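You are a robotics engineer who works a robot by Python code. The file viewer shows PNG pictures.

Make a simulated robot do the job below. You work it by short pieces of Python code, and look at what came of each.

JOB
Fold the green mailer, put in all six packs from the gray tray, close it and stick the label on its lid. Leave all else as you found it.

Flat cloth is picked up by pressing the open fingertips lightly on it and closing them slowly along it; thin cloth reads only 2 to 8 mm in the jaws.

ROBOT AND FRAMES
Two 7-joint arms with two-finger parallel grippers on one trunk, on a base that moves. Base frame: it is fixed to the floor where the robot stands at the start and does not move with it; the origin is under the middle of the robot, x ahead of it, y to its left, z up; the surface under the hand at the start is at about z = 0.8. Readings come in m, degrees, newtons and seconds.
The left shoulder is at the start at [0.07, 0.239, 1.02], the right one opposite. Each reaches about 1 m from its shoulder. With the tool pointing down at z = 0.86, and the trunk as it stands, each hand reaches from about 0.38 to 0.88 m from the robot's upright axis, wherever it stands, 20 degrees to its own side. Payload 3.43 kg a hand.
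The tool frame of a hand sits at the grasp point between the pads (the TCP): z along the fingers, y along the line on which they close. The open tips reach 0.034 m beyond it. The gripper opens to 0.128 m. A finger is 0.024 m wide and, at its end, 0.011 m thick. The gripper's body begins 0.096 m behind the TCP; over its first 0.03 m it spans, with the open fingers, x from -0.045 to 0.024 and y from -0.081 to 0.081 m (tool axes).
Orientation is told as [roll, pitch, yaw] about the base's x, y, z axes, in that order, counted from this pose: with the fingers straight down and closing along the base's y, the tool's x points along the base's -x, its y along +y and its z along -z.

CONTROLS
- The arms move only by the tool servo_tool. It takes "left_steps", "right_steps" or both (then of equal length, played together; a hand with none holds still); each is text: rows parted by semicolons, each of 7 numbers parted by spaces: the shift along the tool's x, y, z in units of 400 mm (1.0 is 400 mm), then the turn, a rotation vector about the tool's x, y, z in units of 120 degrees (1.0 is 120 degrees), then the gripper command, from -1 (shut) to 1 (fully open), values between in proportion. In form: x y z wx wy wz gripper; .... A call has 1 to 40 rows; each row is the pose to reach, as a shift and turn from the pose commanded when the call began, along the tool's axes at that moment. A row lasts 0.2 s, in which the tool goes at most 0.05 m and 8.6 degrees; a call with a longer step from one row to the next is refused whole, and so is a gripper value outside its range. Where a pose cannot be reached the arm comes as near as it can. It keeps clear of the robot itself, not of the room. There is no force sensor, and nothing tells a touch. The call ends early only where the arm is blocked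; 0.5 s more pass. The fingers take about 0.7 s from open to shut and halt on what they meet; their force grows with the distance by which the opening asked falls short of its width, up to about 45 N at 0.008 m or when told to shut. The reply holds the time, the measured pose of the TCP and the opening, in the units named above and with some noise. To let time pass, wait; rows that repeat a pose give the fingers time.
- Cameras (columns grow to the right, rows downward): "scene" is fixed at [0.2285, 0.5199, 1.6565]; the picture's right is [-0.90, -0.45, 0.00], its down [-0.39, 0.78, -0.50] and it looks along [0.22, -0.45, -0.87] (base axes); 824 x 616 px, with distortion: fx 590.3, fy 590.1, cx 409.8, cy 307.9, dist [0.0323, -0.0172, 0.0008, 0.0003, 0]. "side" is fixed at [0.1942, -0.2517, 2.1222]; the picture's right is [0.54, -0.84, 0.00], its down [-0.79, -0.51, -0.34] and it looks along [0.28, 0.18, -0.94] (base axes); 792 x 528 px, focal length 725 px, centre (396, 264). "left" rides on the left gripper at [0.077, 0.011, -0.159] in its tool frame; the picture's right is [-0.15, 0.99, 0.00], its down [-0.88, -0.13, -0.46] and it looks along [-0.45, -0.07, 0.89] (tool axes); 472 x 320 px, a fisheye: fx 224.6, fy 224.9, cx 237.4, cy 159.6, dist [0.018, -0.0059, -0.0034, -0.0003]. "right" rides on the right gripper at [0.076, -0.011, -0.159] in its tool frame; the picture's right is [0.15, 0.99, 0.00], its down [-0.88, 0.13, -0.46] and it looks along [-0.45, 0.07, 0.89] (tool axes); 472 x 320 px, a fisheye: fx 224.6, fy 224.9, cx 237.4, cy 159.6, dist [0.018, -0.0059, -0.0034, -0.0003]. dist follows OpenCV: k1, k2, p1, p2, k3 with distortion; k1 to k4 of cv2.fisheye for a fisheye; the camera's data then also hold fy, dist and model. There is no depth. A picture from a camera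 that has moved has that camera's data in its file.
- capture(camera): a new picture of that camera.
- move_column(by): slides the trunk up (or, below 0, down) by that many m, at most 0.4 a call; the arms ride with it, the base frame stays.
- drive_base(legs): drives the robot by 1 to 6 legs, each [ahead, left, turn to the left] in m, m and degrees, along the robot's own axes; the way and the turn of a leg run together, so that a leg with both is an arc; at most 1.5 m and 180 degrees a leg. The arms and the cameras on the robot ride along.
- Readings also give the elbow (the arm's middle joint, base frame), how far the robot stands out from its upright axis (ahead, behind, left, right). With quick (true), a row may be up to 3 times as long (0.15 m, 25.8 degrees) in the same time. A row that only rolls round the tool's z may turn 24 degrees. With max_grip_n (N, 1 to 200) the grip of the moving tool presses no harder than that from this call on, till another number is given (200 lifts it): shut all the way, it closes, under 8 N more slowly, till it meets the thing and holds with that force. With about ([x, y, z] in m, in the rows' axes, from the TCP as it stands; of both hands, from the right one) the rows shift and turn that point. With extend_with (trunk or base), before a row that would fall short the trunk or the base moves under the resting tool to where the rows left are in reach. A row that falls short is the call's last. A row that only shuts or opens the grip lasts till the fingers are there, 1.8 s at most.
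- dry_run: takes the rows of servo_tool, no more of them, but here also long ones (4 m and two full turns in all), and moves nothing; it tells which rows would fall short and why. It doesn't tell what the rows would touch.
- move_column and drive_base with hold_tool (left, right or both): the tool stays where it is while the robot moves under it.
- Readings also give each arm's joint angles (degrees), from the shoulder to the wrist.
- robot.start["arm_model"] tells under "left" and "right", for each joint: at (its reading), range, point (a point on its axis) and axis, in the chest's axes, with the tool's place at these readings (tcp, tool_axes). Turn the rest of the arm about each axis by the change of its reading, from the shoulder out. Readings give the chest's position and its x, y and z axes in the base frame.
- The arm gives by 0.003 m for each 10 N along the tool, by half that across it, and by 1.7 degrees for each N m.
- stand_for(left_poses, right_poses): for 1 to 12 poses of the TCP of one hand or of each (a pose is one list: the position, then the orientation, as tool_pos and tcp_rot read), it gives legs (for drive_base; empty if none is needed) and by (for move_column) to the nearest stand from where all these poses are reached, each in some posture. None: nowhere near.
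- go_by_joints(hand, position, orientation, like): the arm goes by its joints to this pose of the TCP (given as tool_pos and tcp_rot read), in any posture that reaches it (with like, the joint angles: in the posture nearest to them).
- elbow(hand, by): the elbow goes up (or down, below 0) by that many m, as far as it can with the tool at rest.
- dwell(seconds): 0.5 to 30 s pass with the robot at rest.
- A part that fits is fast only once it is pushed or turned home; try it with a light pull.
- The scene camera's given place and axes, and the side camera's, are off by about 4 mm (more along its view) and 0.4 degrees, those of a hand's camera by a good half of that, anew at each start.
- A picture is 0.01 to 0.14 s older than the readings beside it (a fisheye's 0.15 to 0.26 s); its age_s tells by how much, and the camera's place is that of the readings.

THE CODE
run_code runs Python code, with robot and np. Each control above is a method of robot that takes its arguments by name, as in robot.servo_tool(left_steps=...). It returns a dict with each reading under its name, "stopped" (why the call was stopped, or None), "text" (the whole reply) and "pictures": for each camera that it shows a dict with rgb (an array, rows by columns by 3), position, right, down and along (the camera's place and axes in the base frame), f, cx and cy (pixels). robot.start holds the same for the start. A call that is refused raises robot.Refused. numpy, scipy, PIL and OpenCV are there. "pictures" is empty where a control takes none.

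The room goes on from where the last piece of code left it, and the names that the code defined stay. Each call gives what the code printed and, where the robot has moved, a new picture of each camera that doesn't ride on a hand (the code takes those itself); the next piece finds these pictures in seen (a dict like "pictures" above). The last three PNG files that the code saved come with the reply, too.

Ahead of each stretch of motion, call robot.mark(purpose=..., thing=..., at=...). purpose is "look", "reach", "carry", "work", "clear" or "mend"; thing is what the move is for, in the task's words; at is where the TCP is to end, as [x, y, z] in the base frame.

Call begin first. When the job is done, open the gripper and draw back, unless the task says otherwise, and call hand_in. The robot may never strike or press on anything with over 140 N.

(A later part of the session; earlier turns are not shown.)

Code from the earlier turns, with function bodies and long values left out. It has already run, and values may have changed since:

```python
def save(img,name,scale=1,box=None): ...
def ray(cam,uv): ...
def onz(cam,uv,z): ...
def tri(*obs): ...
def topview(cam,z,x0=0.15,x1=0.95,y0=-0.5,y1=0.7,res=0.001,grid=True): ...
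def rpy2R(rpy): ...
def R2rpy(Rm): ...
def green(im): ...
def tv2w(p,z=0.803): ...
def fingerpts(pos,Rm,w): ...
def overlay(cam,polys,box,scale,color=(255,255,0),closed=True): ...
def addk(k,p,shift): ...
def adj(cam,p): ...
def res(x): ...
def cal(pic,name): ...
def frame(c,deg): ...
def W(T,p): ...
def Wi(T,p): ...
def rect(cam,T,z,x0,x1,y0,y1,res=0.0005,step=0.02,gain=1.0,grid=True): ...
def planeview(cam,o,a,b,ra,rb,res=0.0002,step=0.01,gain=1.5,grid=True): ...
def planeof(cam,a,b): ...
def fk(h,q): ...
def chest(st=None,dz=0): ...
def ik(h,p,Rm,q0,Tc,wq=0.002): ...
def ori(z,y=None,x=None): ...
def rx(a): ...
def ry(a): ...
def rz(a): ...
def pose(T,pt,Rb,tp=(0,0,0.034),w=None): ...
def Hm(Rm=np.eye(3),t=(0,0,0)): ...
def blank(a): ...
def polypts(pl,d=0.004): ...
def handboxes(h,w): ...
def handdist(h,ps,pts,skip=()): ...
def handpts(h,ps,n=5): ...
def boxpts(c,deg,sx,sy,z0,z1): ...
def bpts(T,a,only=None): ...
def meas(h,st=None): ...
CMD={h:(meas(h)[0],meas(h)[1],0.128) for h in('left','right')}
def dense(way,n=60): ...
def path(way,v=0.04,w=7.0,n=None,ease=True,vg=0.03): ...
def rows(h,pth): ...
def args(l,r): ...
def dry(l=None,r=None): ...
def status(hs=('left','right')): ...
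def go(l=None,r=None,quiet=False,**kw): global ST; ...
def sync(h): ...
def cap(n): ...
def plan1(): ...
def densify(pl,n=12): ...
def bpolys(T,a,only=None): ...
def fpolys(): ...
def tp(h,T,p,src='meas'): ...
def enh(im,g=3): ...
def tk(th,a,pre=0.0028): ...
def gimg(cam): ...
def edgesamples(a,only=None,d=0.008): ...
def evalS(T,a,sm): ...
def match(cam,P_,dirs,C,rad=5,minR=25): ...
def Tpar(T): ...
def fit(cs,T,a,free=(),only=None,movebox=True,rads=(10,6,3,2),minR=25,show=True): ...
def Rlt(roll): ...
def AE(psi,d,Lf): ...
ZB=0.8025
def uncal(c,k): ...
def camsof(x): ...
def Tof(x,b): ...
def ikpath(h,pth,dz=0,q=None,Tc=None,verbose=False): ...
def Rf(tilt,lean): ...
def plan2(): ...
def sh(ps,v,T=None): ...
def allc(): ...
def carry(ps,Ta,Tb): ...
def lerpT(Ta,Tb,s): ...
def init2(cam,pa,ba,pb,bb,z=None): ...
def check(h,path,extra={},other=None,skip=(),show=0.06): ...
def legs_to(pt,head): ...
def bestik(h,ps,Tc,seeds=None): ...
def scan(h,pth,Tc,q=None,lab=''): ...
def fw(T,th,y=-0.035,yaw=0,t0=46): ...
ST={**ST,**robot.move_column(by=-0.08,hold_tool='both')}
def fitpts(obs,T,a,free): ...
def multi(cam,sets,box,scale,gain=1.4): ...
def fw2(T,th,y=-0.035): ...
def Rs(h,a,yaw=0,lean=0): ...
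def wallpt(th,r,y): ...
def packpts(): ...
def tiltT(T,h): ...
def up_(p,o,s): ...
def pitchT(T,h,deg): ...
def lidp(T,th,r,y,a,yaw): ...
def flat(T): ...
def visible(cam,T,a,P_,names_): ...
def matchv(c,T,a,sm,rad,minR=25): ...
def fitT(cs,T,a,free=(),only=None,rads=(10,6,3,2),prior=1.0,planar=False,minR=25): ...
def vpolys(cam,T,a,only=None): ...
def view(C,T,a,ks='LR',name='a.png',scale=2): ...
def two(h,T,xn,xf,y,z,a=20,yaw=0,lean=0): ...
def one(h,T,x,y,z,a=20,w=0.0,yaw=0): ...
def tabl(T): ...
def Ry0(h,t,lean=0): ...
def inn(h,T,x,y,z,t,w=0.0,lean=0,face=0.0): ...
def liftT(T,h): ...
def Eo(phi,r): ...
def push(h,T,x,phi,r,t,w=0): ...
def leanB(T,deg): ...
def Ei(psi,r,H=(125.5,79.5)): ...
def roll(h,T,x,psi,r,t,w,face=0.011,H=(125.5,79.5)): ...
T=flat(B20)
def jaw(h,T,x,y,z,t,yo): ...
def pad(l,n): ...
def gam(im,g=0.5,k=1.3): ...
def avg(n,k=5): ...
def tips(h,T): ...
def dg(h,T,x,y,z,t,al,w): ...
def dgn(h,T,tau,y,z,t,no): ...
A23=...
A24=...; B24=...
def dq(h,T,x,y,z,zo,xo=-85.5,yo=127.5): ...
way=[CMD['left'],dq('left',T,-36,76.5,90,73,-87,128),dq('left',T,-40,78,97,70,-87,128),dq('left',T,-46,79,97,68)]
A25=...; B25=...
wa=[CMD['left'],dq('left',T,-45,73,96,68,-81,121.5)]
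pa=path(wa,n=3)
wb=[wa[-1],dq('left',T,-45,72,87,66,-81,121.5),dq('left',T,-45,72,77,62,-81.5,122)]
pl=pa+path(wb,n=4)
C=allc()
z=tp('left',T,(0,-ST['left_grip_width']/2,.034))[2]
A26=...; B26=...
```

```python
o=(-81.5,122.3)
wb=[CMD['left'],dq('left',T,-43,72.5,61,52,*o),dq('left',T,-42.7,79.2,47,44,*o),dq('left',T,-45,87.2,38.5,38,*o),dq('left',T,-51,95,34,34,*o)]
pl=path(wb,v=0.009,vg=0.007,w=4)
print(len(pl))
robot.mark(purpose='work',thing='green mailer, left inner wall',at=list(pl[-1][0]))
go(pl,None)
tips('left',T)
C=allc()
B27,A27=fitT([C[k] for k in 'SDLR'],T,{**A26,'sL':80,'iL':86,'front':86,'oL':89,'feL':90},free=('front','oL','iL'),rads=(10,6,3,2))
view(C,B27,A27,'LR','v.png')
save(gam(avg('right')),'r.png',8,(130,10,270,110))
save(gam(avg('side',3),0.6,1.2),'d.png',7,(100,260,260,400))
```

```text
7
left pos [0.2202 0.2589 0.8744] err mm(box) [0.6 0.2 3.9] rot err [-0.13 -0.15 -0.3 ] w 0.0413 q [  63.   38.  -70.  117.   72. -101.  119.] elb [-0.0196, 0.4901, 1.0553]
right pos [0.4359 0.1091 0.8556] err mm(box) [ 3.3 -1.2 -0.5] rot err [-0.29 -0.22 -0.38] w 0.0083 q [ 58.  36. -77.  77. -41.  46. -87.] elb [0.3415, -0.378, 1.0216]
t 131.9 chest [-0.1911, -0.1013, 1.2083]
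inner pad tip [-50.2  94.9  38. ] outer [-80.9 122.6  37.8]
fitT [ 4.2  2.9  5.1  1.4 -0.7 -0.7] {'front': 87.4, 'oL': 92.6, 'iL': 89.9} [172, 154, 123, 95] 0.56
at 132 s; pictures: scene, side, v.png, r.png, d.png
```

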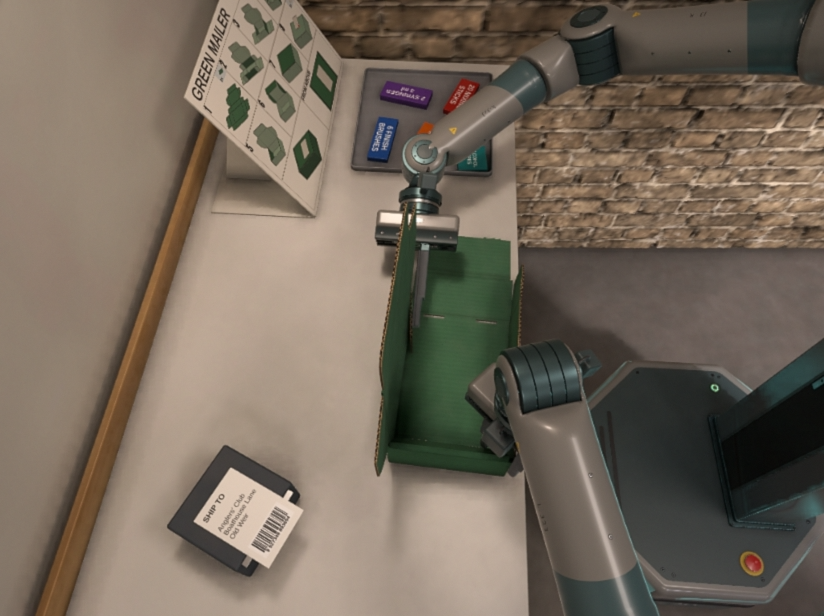

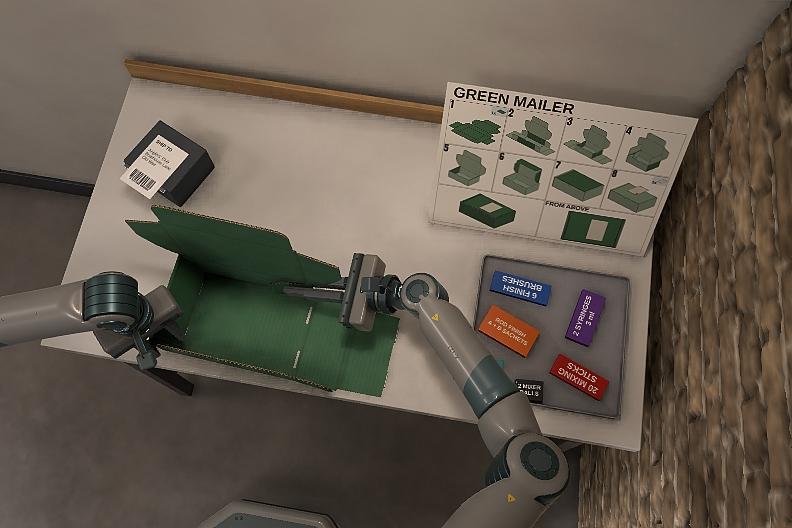

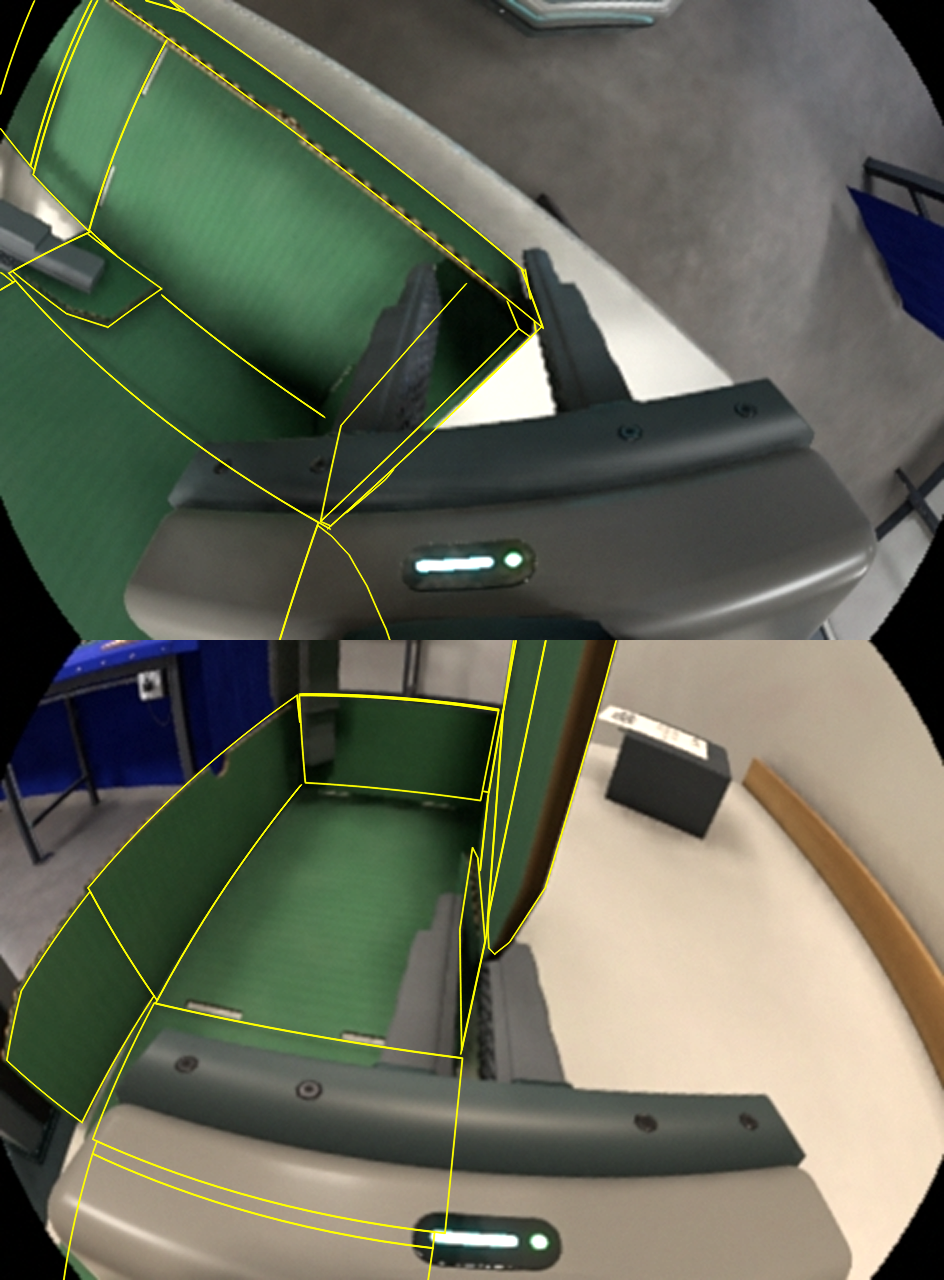

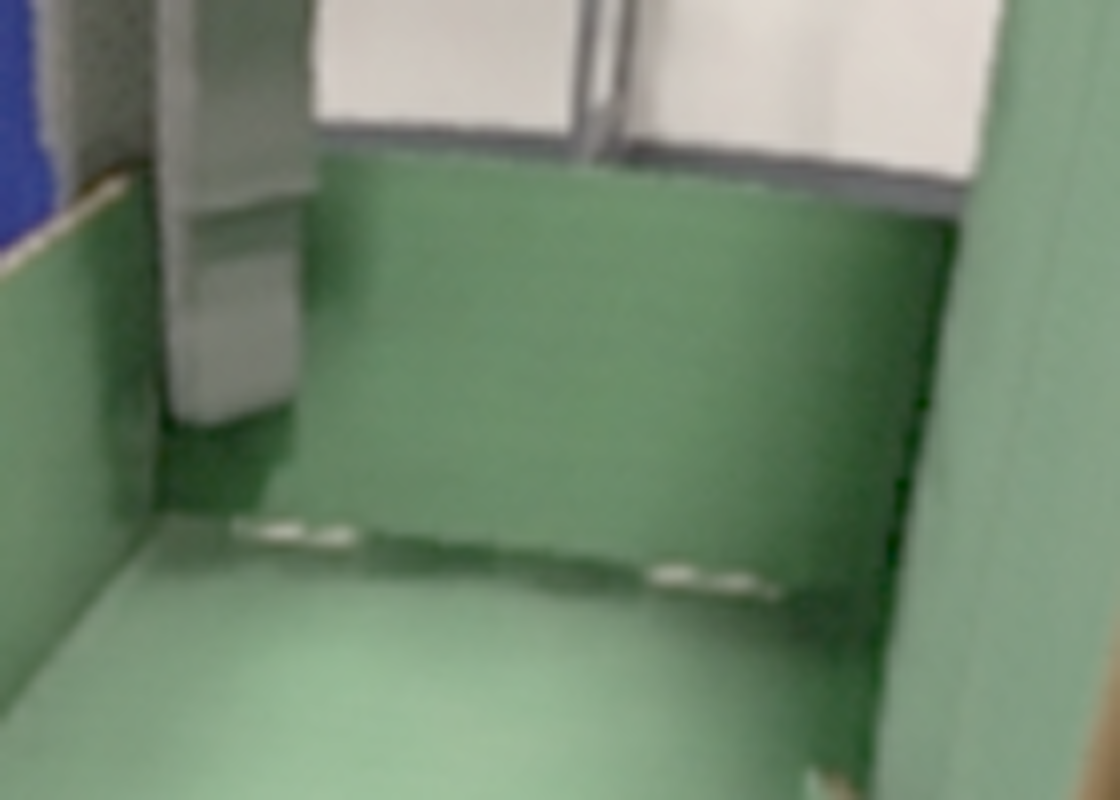

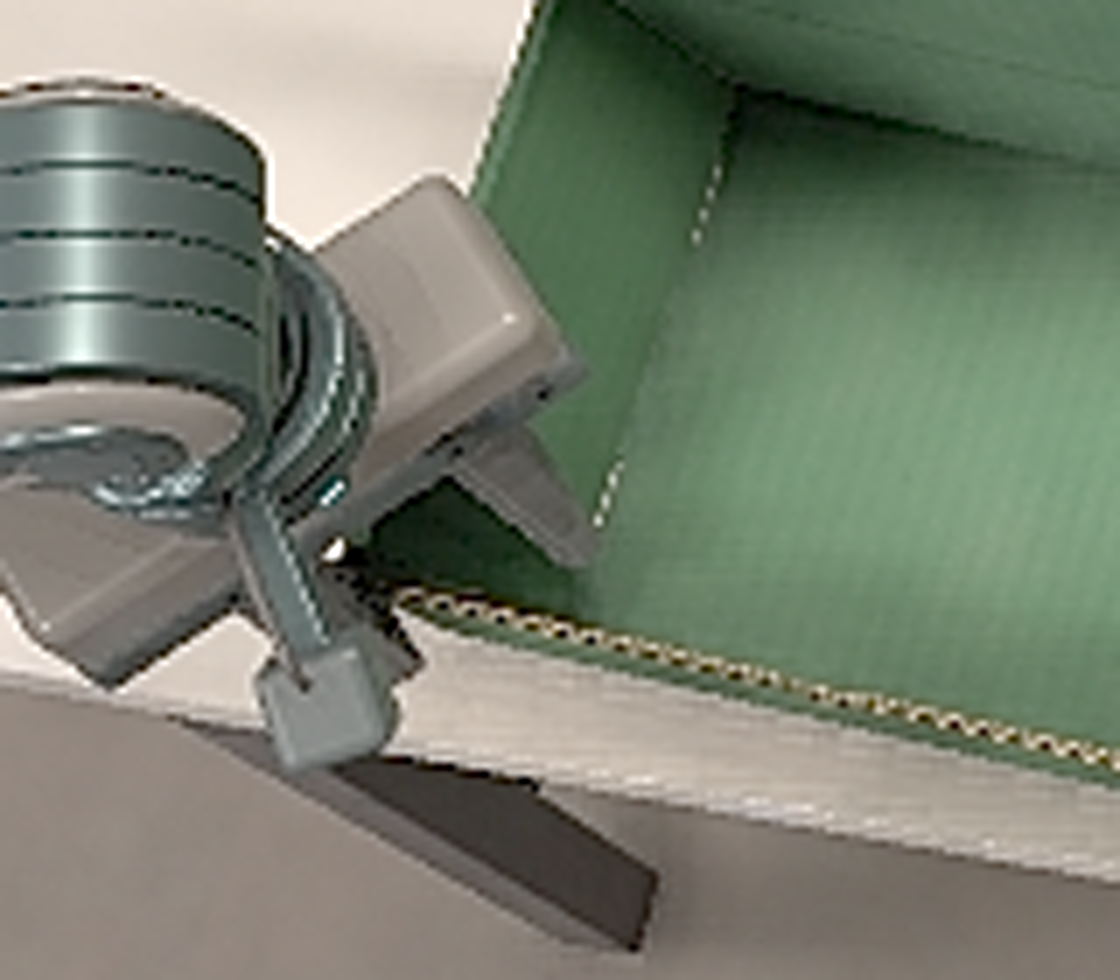

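```python
o=(-81,122.8)
wb=[CMD['left'],dq('left',T,-56,101,34,34,*o),dq('left',T,-61.5,106.5,33,33,*o)]
pl=path(wb,n=4)
robot.mark(purpose='work',thing='green mailer, left inner wall',at=list(pl[-1][0]))
go(pl,None)
tips('left',T);print(CMD['left'][2])
C=allc()
save(gam(avg('right')),'r.png',8,(130,10,270,110))
save(gam(avg('left',3),0.55,1.3),'l.png',5,(120,80,320,260))
save(gam(avg('side',3),0.6,1.2),'d.png',7,(100,260,260,400))
```

```text
left pos [0.2129 0.2608 0.8712] err mm(box) [-0.5 -1.4  1.7] rot err [-0.14 -0.02 -0.14] w 0.025 q [  62.   39.  -70.  118.   72. -101.  121.] elb [-0.0314, 0.4986, 1.0549]
right pos [0.4353 0.1105 0.857 ] err mm(box) [3.2 0.3 0.9] rot err [-0.09 -0.14 -0.5 ] w 0.0083 q [ 58.  36. -77.  77. -41.  46. -87.] elb [0.343, -0.3775, 1.0201]
t 133.2 chest [-0.1911, -0.1012, 1.2083]
inner pad tip [-62.2 105.1  34.7] outer [-81.3 121.2  34.7]
0.025415349692656204
at 133 s; pictures: scene, side, r.png, l.png, d.png
```

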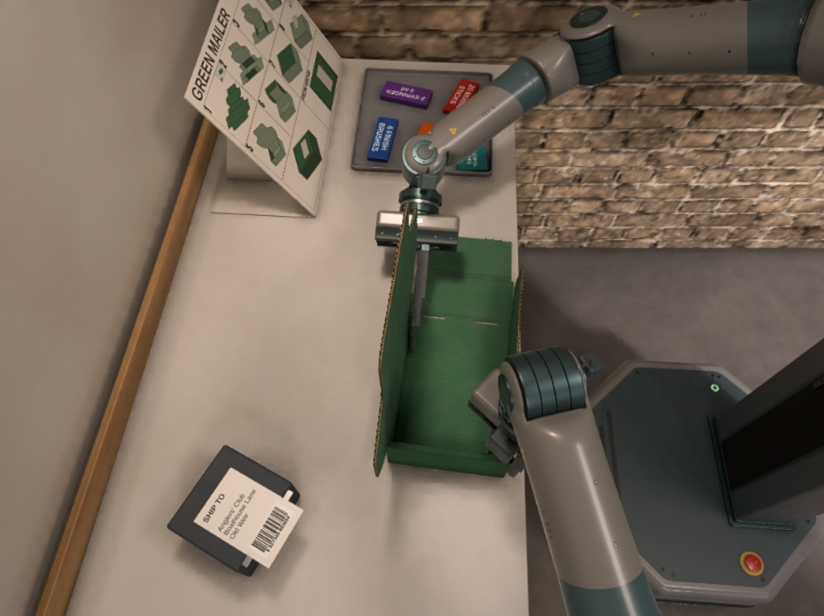

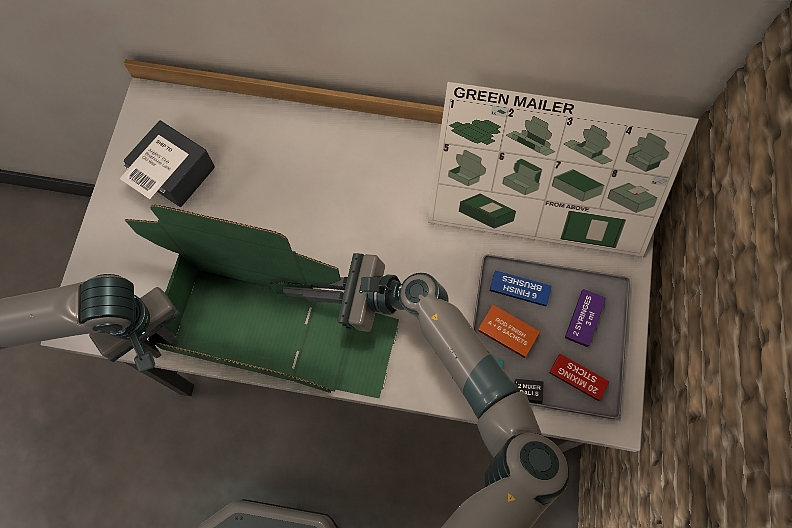

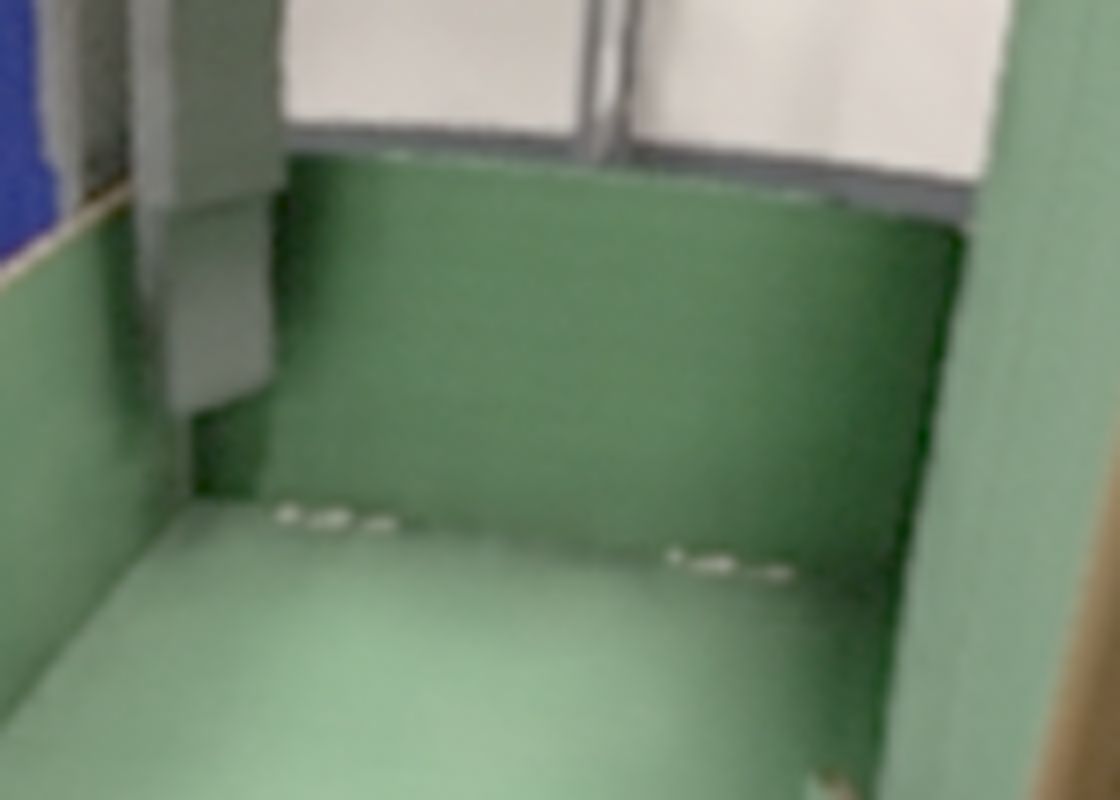

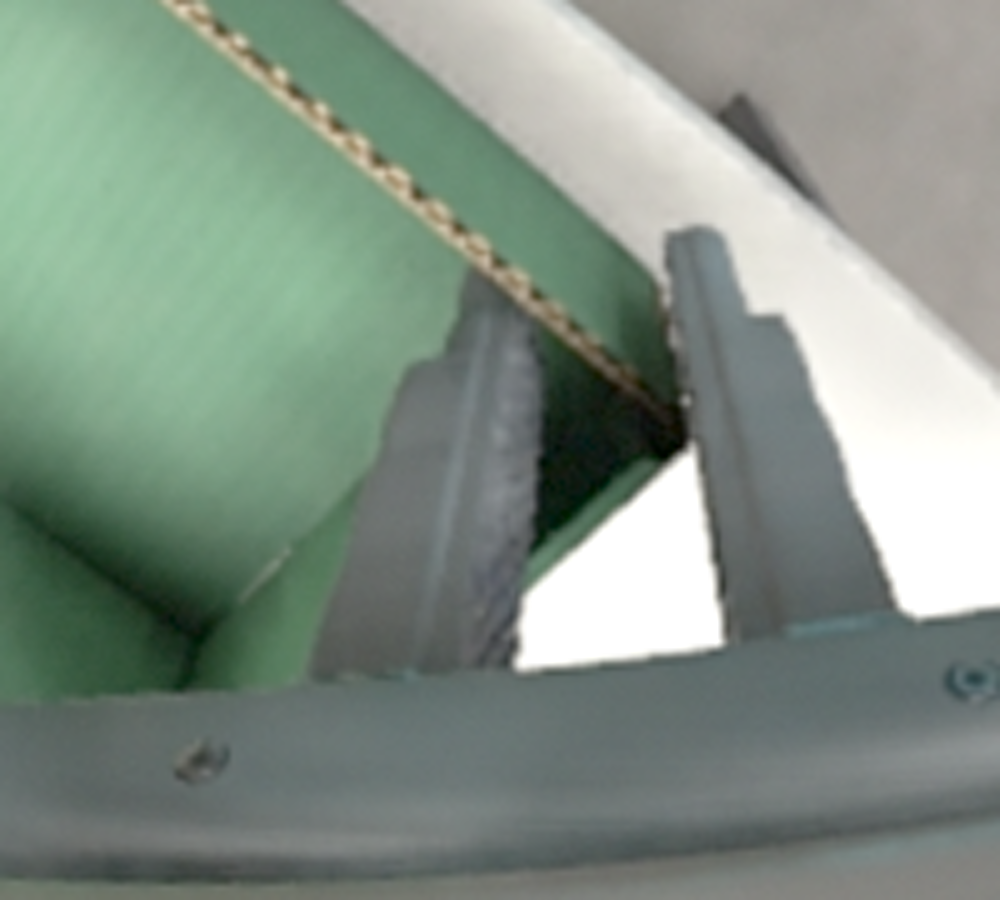

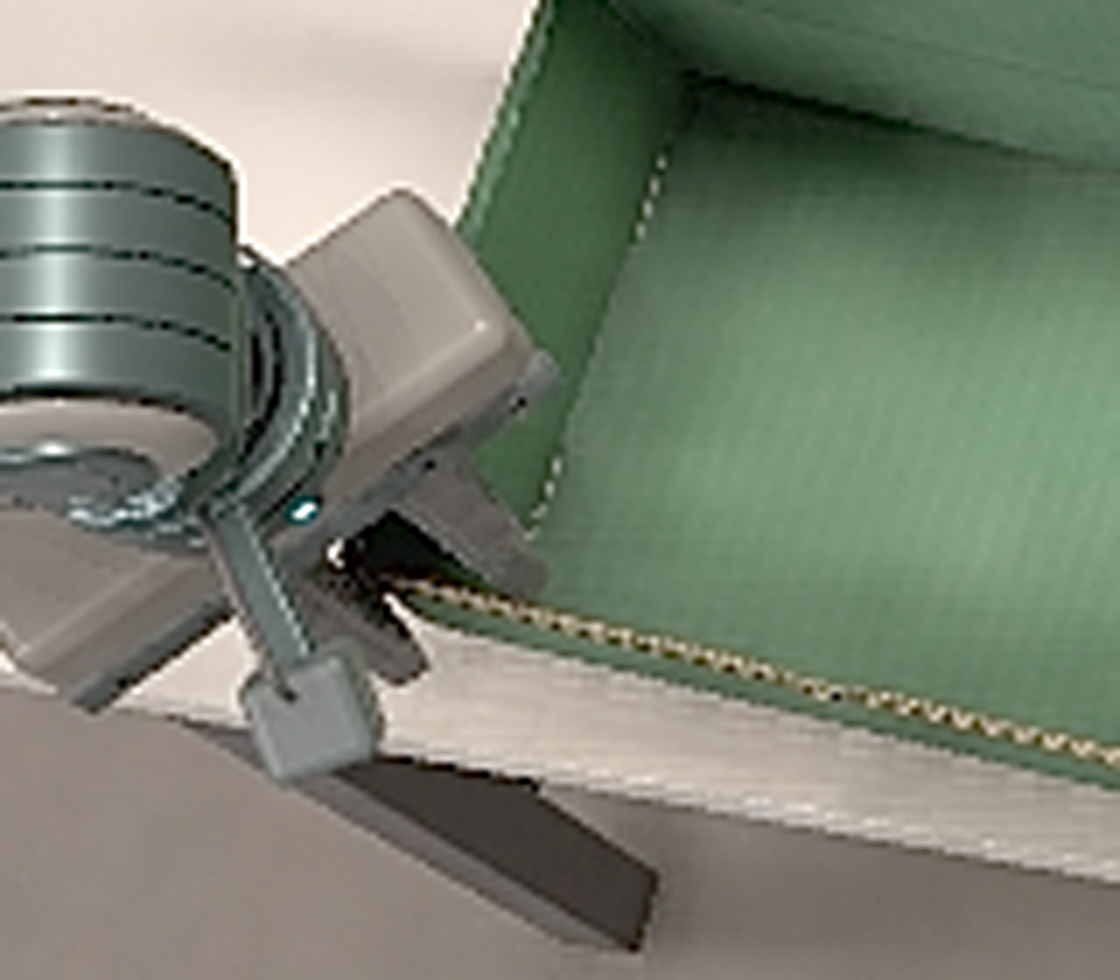

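```python
print(ST['text'][:900])
def avc(n,k=6):
    c=cap(n);c=dict(c);c['rgb']=np.mean([c['rgb'].astype(float)]+[cap(n)['rgb'].astype(float) for _ in range(k-1)],0).astype(np.uint8);return c
Ca={k:avc(n) for k,n in zip('SDLR',['scene','side','left','right'])}
B28,A28=fitT([Ca[k] for k in 'SDLR'],T@Hm(rz(-1),(0.004,0,0)),{**A27,'sL':90,'iL':90,'front':87,'oL':90,'feL':90,'back':90},free=('front','back','oL'),rads=(6,3,2),planar=True)
B28[2,3]=ZB
ims=[rect(Ca[k],B28,0.0,-0.09,0.09,0.09,0.15,res=0.0002,step=0.01,gain=2.2) for k in 'DRS']+[rect(Ca[k],B28,0.0,-0.09,0.09,-0.15,-0.09,res=0.0002,step=0.01,gain=2.2) for k in 'DR']
print([i.shape for i in ims])
save(np.hstack(ims),'a.png')
```

```text
t: 133.2
left_tool_pos: [0.2129, 0.2608, 0.8712]
left_tcp_rot: [-0.1, 0.1, 70.8]
left_grip_width: 0.025
left_joint angles: [62.3, 38.9, -70.0, 117.5, 71.6, -100.9, 120.7]
left_elbow: [-0.0314, 0.4986, 1.0549]
right_tool_pos: [0.4353, 0.1105, 0.857]
right_tcp_rot: [0.4, 69.9, -68.3]
right_grip_width: 0.0083
right_joint angles: [57.9, 35.7, -76.6, 77.0, -40.8, 46.3, -87.2]
right_elbow: [0.343, -0.3775, 1.0201]
left joints allow a turn about the tool's z of: [290.0, -50.0]
trunk travel left (down, up): [-0.689, 0.251]
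robot x, y, heading: [-0.1939, -0.1069, 23.0]
stands out: [0.725, 0.299, 0.563, 0.546]
chest position: [-0.1911, -0.1012, 1.2083]
chest axes: [[0.9198, 0.3924, -0.0042], [-0.3924, 0.9198, 0.0002], [0.0039, 0.0014, 1.0]]
fitT [-0.3  3.   1.3  0.3 -1.6 -0.5] {'front': 89.7, 'back': 88.5, 'oL': 91.3} [162, 184, 119, 77] 0.46
[(900, 300, 3), (900, 300, 3), (900, 300, 3), (900, 300, 3), (900, 300, 3)]
at 133 s; pictures: a.png
```

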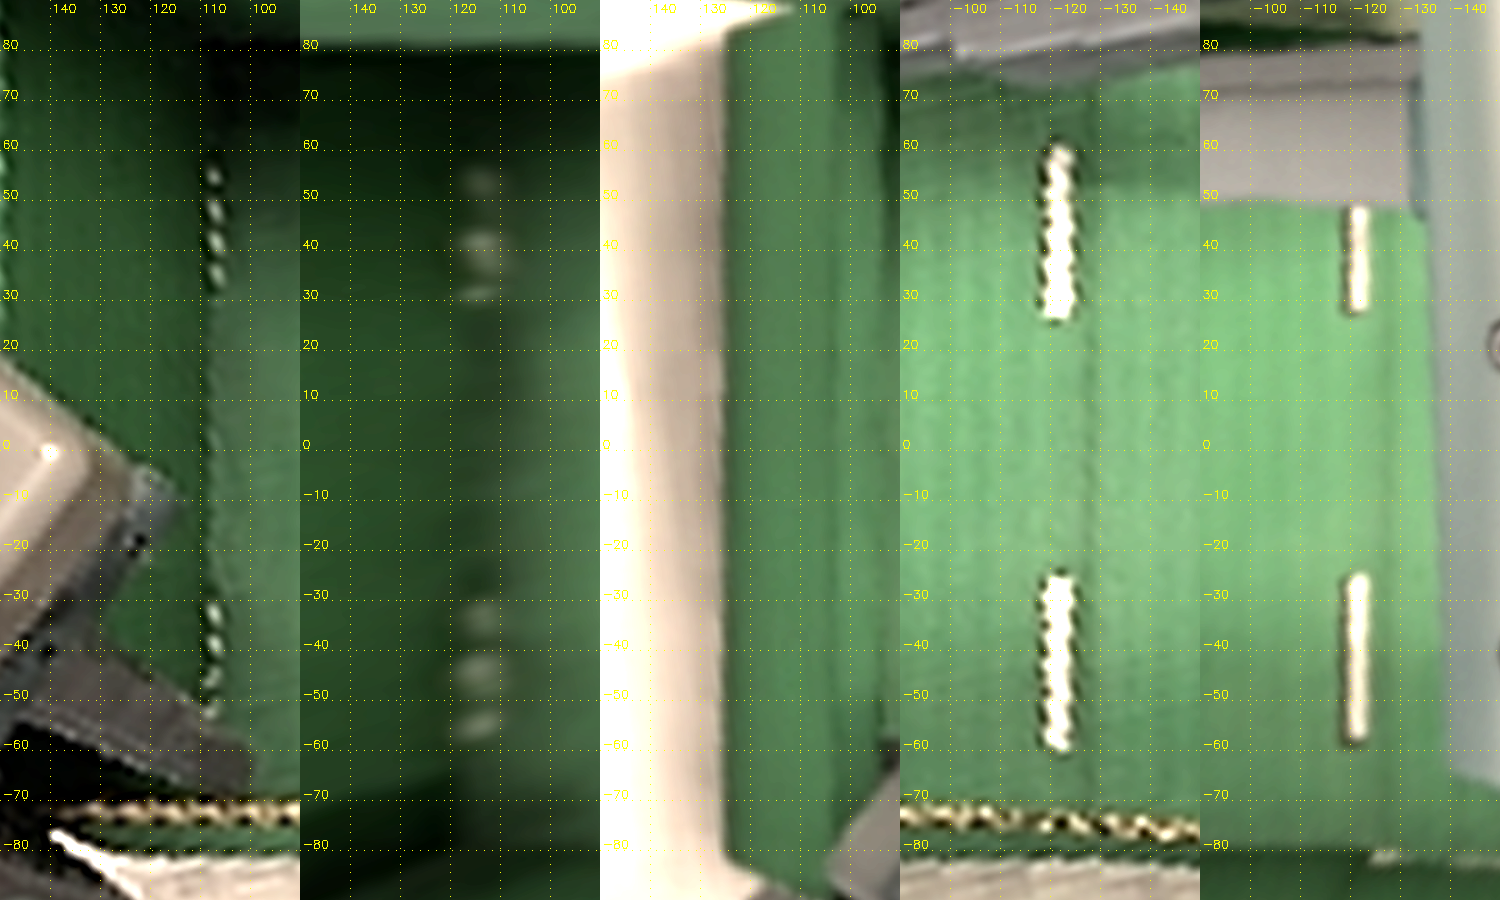

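```python
TB=B28@Hm(np.eye(3),(0,-0.0015,0))
tips('left',TB)
w_=ST['left_grip_width']/2
print('P',tp('left',TB,(-0.012,-w_,.034)),'other corner',tp('left',TB,(0.012,-w_,.034)),'outer edges',tp('left',TB,(-0.012,w_,.034)),tp('left',TB,(0.012,w_,.034)))
def dP(h,T,xp,yp,z,al,w,t=0):
    s=1 if h=='left' else -1
    return pose(T,(xp/1000,s*yp/1000,z/1000),rz(s*al)@Ry0(h,t),(-0.012,-s*w/2000,0.034),w/1000)
way=[CMD['left'],dP('left',TB,-58,118,33,43,21.5),dP('left',TB,-58.5,119.5,30,40,18.5)]
pl=path(way,n=4)
for p in [CMD['left']]+pl: print(np.round(Wi(TB,p[0])*1000,1),round(p[2]*1000,1))
```

```text
inner pad tip [-68.5 101.9  34.7] outer [-88.1 117.5  34.7]
P [-61.  111.2  34.7] other corner [-76.   92.5  34.7] outer edges [-80.6 126.8  34.7] [-95.6 108.1  34.7]
[-77.8 111.2  67. ] 25.4
[-76.5 113.2  67. ] 25.0
[-74.8 116.2  67. ] 23.1
[-73.8 118.3  66.1] 20.2
[-73.6 118.9  64. ] 18.5
at 133 s; pictures: none, as the robot has not moved
```

```python
def handpolys(h,ps,names=('f+','f-')):
    out=[]
    for n in names:
        (x0,x1),(y0,y1),(z0,z1)=handboxes(h,ps[2])[n];z0=-0.03
        for y in (y0,y1): out.append(np.array([[x0,y,z0],[x1,y,z0],[x1,y,z1],[x0,y,z1]])@ps[1].T+ps[0])
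    return out
m=meas('left');ps=(m[0],m[1],ST['left_grip_width'])
a_={**A28,'oL':90,'sL':90,'iL':83}
P_=bpolys(TB,a_,only=['oL','sL','front'])
P_=list(P_.values()) if isinstance(P_,dict) else P_
save(np.hstack([multi(Ca['S'],[P_,handpolys('left',ps)],(480,420,545,490),10,1.8),multi(Ca['S'],[],(480,420,545,490),10,1.8)]),'a.png')
save(np.hstack([multi(Ca['L'],[P_,handpolys('left',ps)],(205,110,290,200),8,2.2),multi(Ca['L'],[],(205,110,290,200),8,2.2)]),'b.png')
save(np.hstack([multi(Ca['D'],[P_,handpolys('left',ps)],(130,320,190,375),11,2.2),multi(Ca['D'],[],(130,320,190,375),11,2.2)]),'c.png')
```

```text
at 133 s; pictures: a.png, b.png, c.png
```

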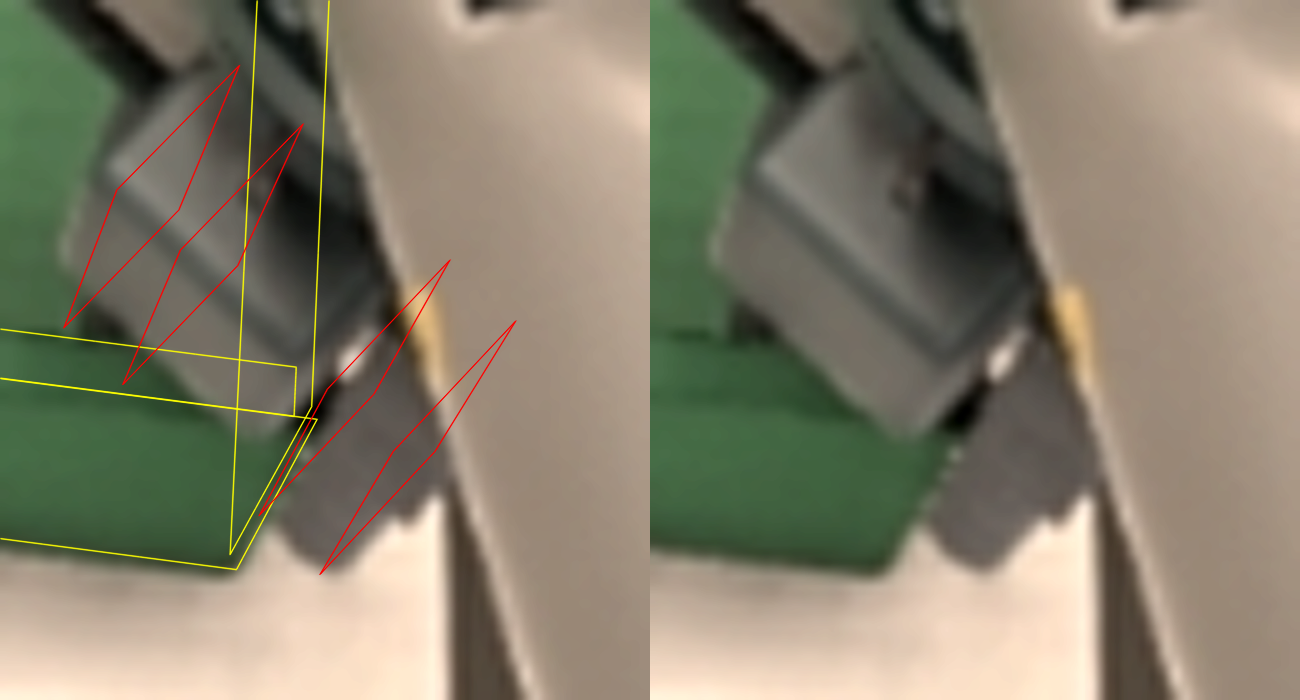

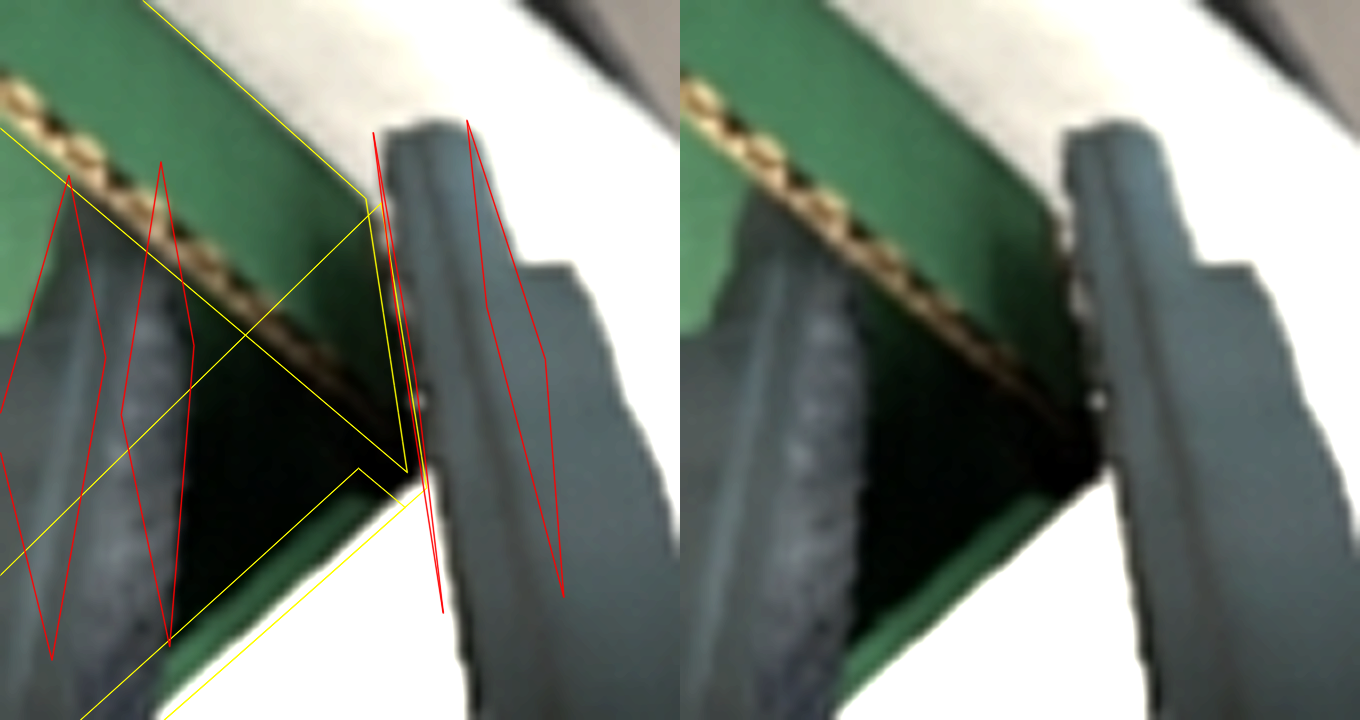

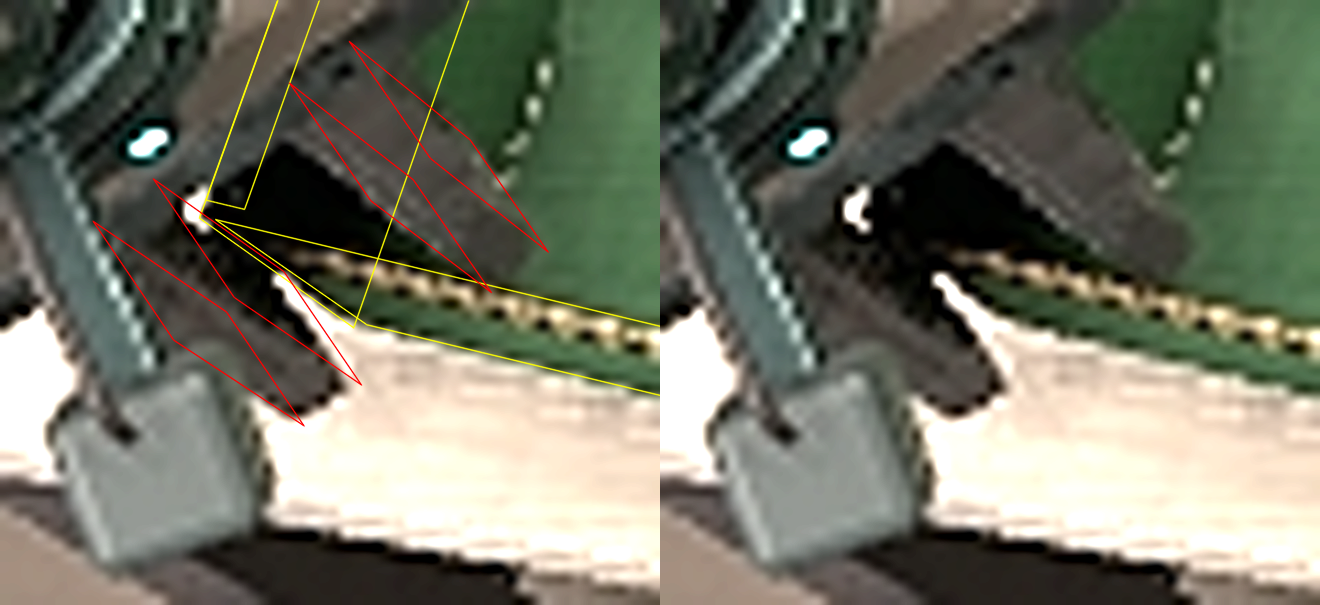

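```python
pl=[dP('left',TB,-60.3,112.8,33,44,25.4),dP('left',TB,-59.5,114.5,33,39,24),dP('left',TB,-58.5,117,33,38,21.5),dP('left',TB,-58,119,31.5,38,19),dP('left',TB,-58,119.5,30,38,18)]
robot.mark(purpose='work',thing='green mailer, left inner wall tabs',at=list(pl[-1][0]))
go(pl,None)
tips('left',TB)
Ca={k:avc(n,4) for k,n in zip('SDLR',['scene','side','left','right'])}
B29,A29=fitT([Ca[k] for k in 'SDLR'],TB,{**A28,'front':86,'oL':90},free=('front','back','oL'),rads=(6,3,2),planar=True)
B29[2,3]=ZB
def slots(Ca,Tb,ks='DRS',k2='DR'):
    save(np.hstack([rect(Ca[k],Tb,0.0,-0.09,0.09,0.09,0.15,res=0.0002,step=0.01,gain=2.2) for k in ks]+[rect(Ca[k],Tb,0.0,-0.09,0.09,-0.15,-0.09,res=0.0002,step=0.01,gain=2.2) for k in k2]),'a.png')
slots(Ca,B29)
save(gam(Ca['R']['rgb']),'r.png',8,(130,10,270,110))
```

```text
left pos [0.2143 0.2707 0.8702] err mm(box) [-0.7 -0.6  3.7] rot err [-0.67 -0.92  1.13] w 0.0231 q [ 63.  40. -71. 117.  71. -99. 107.] elb [-0.0359, 0.5029, 1.0621]
right pos [0.434  0.1094 0.8555] err mm(box) [ 1.6 -0.3 -0.6] rot err [ 0.09  0.17 -0.55] w 0.0084 q [ 58.  36. -76.  77. -41.  46. -87.] elb [0.34, -0.3774, 1.0188]
t 134.5 chest [-0.1921, -0.1024, 1.2093]
inner pad tip [-65.9 109.3  33.9] outer [-80.4 127.2  33.5]
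fitT [ 1.8  5.2 -0.   0.3 -0.  -2.6] {'front': 86.0, 'back': 89.7, 'oL': 90.8} [174, 155, 127, 27] 0.36
at 134 s; pictures: scene, side, a.png, r.png
```

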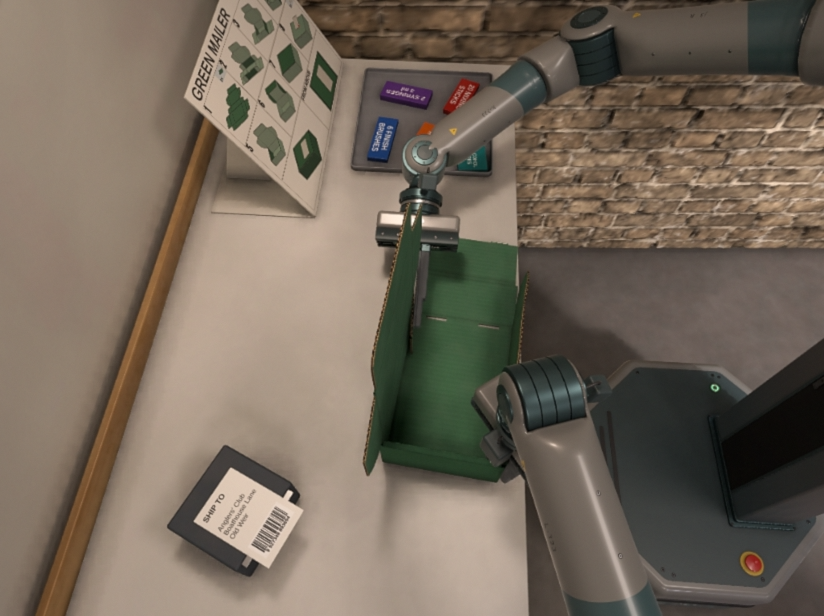

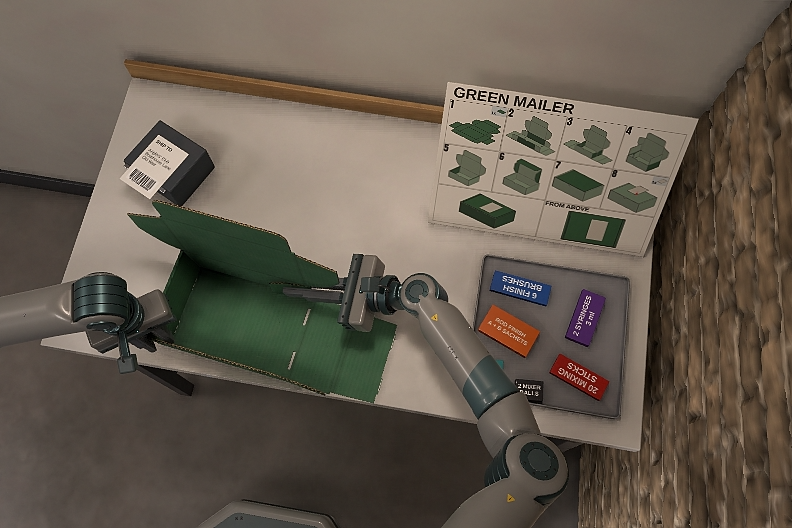

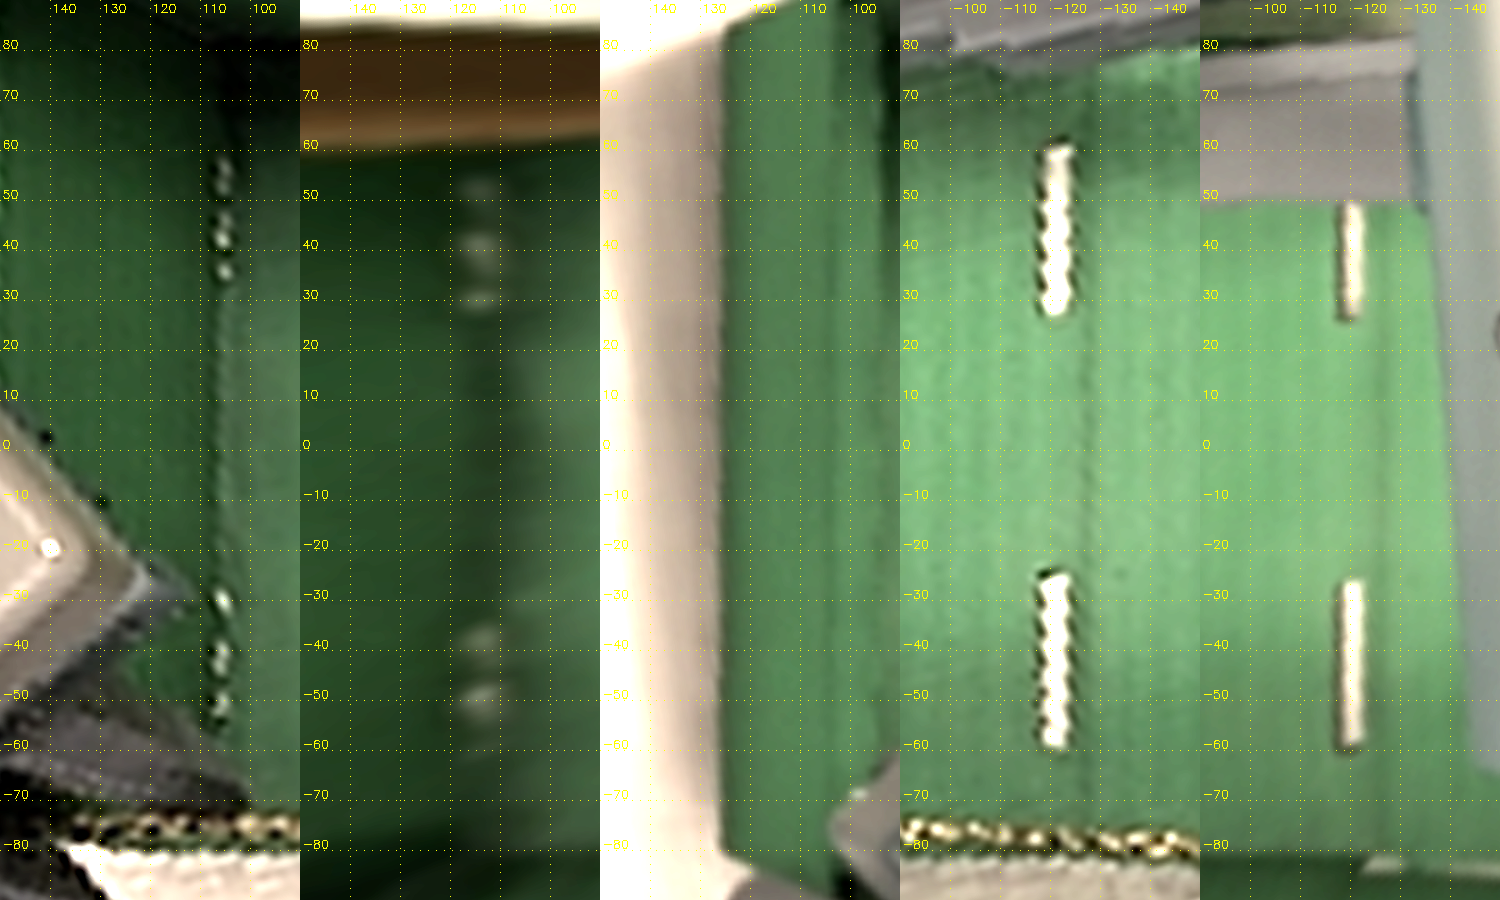

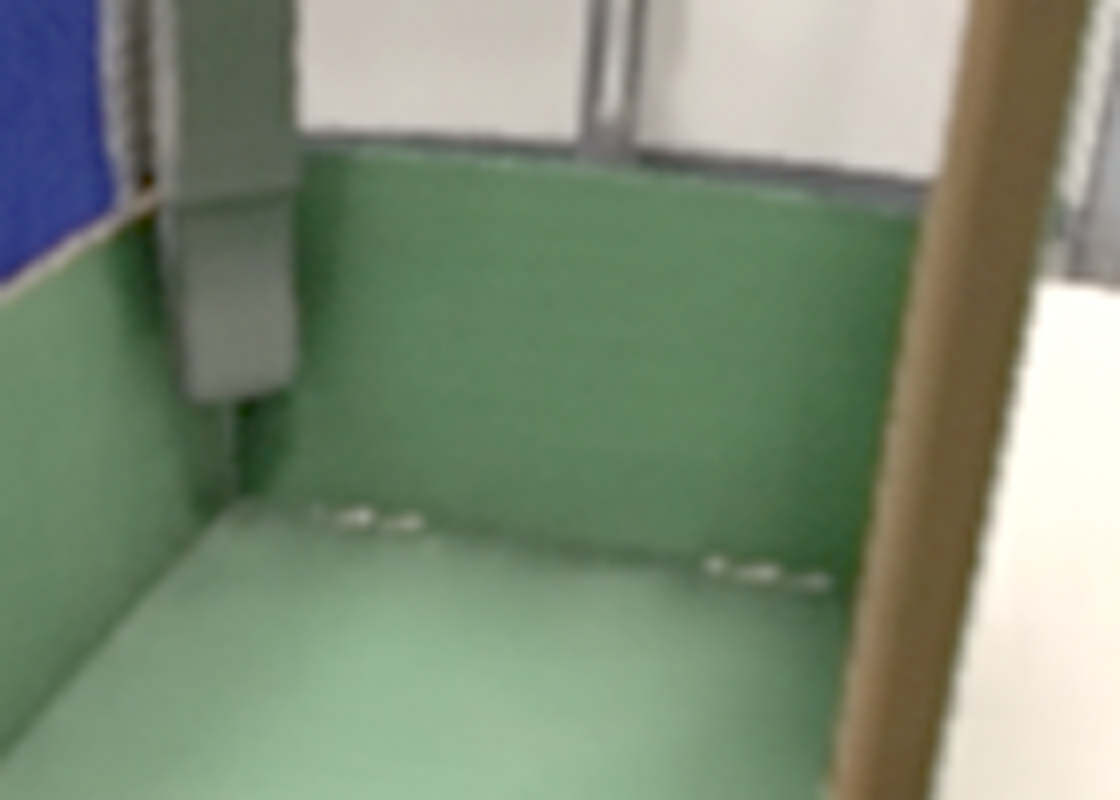

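```python
Tb=B29@Hm(np.eye(3),(0,-0.0005,0))
w_=ST['left_grip_width']/2
print('P',tp('left',Tb,(-0.012,-w_,.034)),'other',tp('left',Tb,(0.012,-w_,.034)),'outer',tp('left',Tb,(-0.012,w_,.034)))
pl=[dP('left',Tb,-62,107.5,33.5,40,26),dP('left',Tb,-59,107,33.5,39,29)]
pl+=path([pl[-1],dP('left',Tb,-54,107.5,33,35,31.5),dP('left',Tb,-47,108,32,25,31.5),dP('left',Tb,-38,108,31,14,27),dP('left',Tb,-20,108.5,29,4,21.5),dP('left',Tb,10,110,26,0,18)],v=0.014,w=6.5,vg=0.01)
rc=CMD['right'];piv=rc[0]+rc[1]@np.array([0,0,.02])
def yawed(ps,piv,deg): Rz=rz(deg);return (piv+Rz@(ps[0]-piv),Rz@ps[1],ps[2])
pr=[yawed(rc,piv,d) for d in (1.2,2.4,3.2)]
print(len(pl))
check('left',pl,bpts(Tb,A29,only=['lid','flL','back','tuck']))
robot.mark(purpose='mend',thing='green mailer, left inner wall',at=list(pl[-1][0]))
go(pl,pr)
Ca={k:avc(n,3) for k,n in zip('SDLR',['scene','side','left','right'])}
B30,A30=fitT([Ca[k] for k in 'SDLR'],Tb,{**A29,'front':84,'oL':90},free=('front','back','oL'),rads=(10,6,3,2),planar=True)
B30[2,3]=ZB
tips('left',B30)
slots(Ca,B30)
view(Ca,B30,A30,'LR','v.png')
```

```text
P [-63.4 109.3  34. ] other [-81.3  93.4  33.9] outer [-78.8 126.6  33.5]
11
left {'table': (0.0282, '', 10), 'lid': (0.0352, 'wrist', 10), 'tuck': (0.0353, 'wrist', 10), 'flL': (0.0352, 'wrist', 10)}
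left pos [0.2867 0.3017 0.8636] err mm(box) [-0.4  0.2  1.1] rot err [-0.5   0.12  0.05] w 0.0189 q [ 68.  36. -75. 101.  73. -94.  55.] elb [0.0007, 0.4895, 1.0818]
right pos [0.4351 0.1105 0.8563] err mm(box) [1.9 0.3 0.2] rot err [-0.19 -0.16 -1.  ] w 0.0085 q [ 58.  34. -76.  74. -40.  50. -89.] elb [0.3423, -0.3657, 1.0209]
t 137.2 chest [-0.1905, -0.1006, 1.21]
fitT [ 3.4 -1.1 -0.   0.  -0.   0.2] {'front': 85.8, 'back': 91.1, 'oL': 88.0} [134, 184, 120, 121] 0.47
inner pad tip [ -5.5 110.5  27.2] outer [ -5.4 129.4  27. ]
at 137 s; pictures: scene, side, a.png, v.png
```

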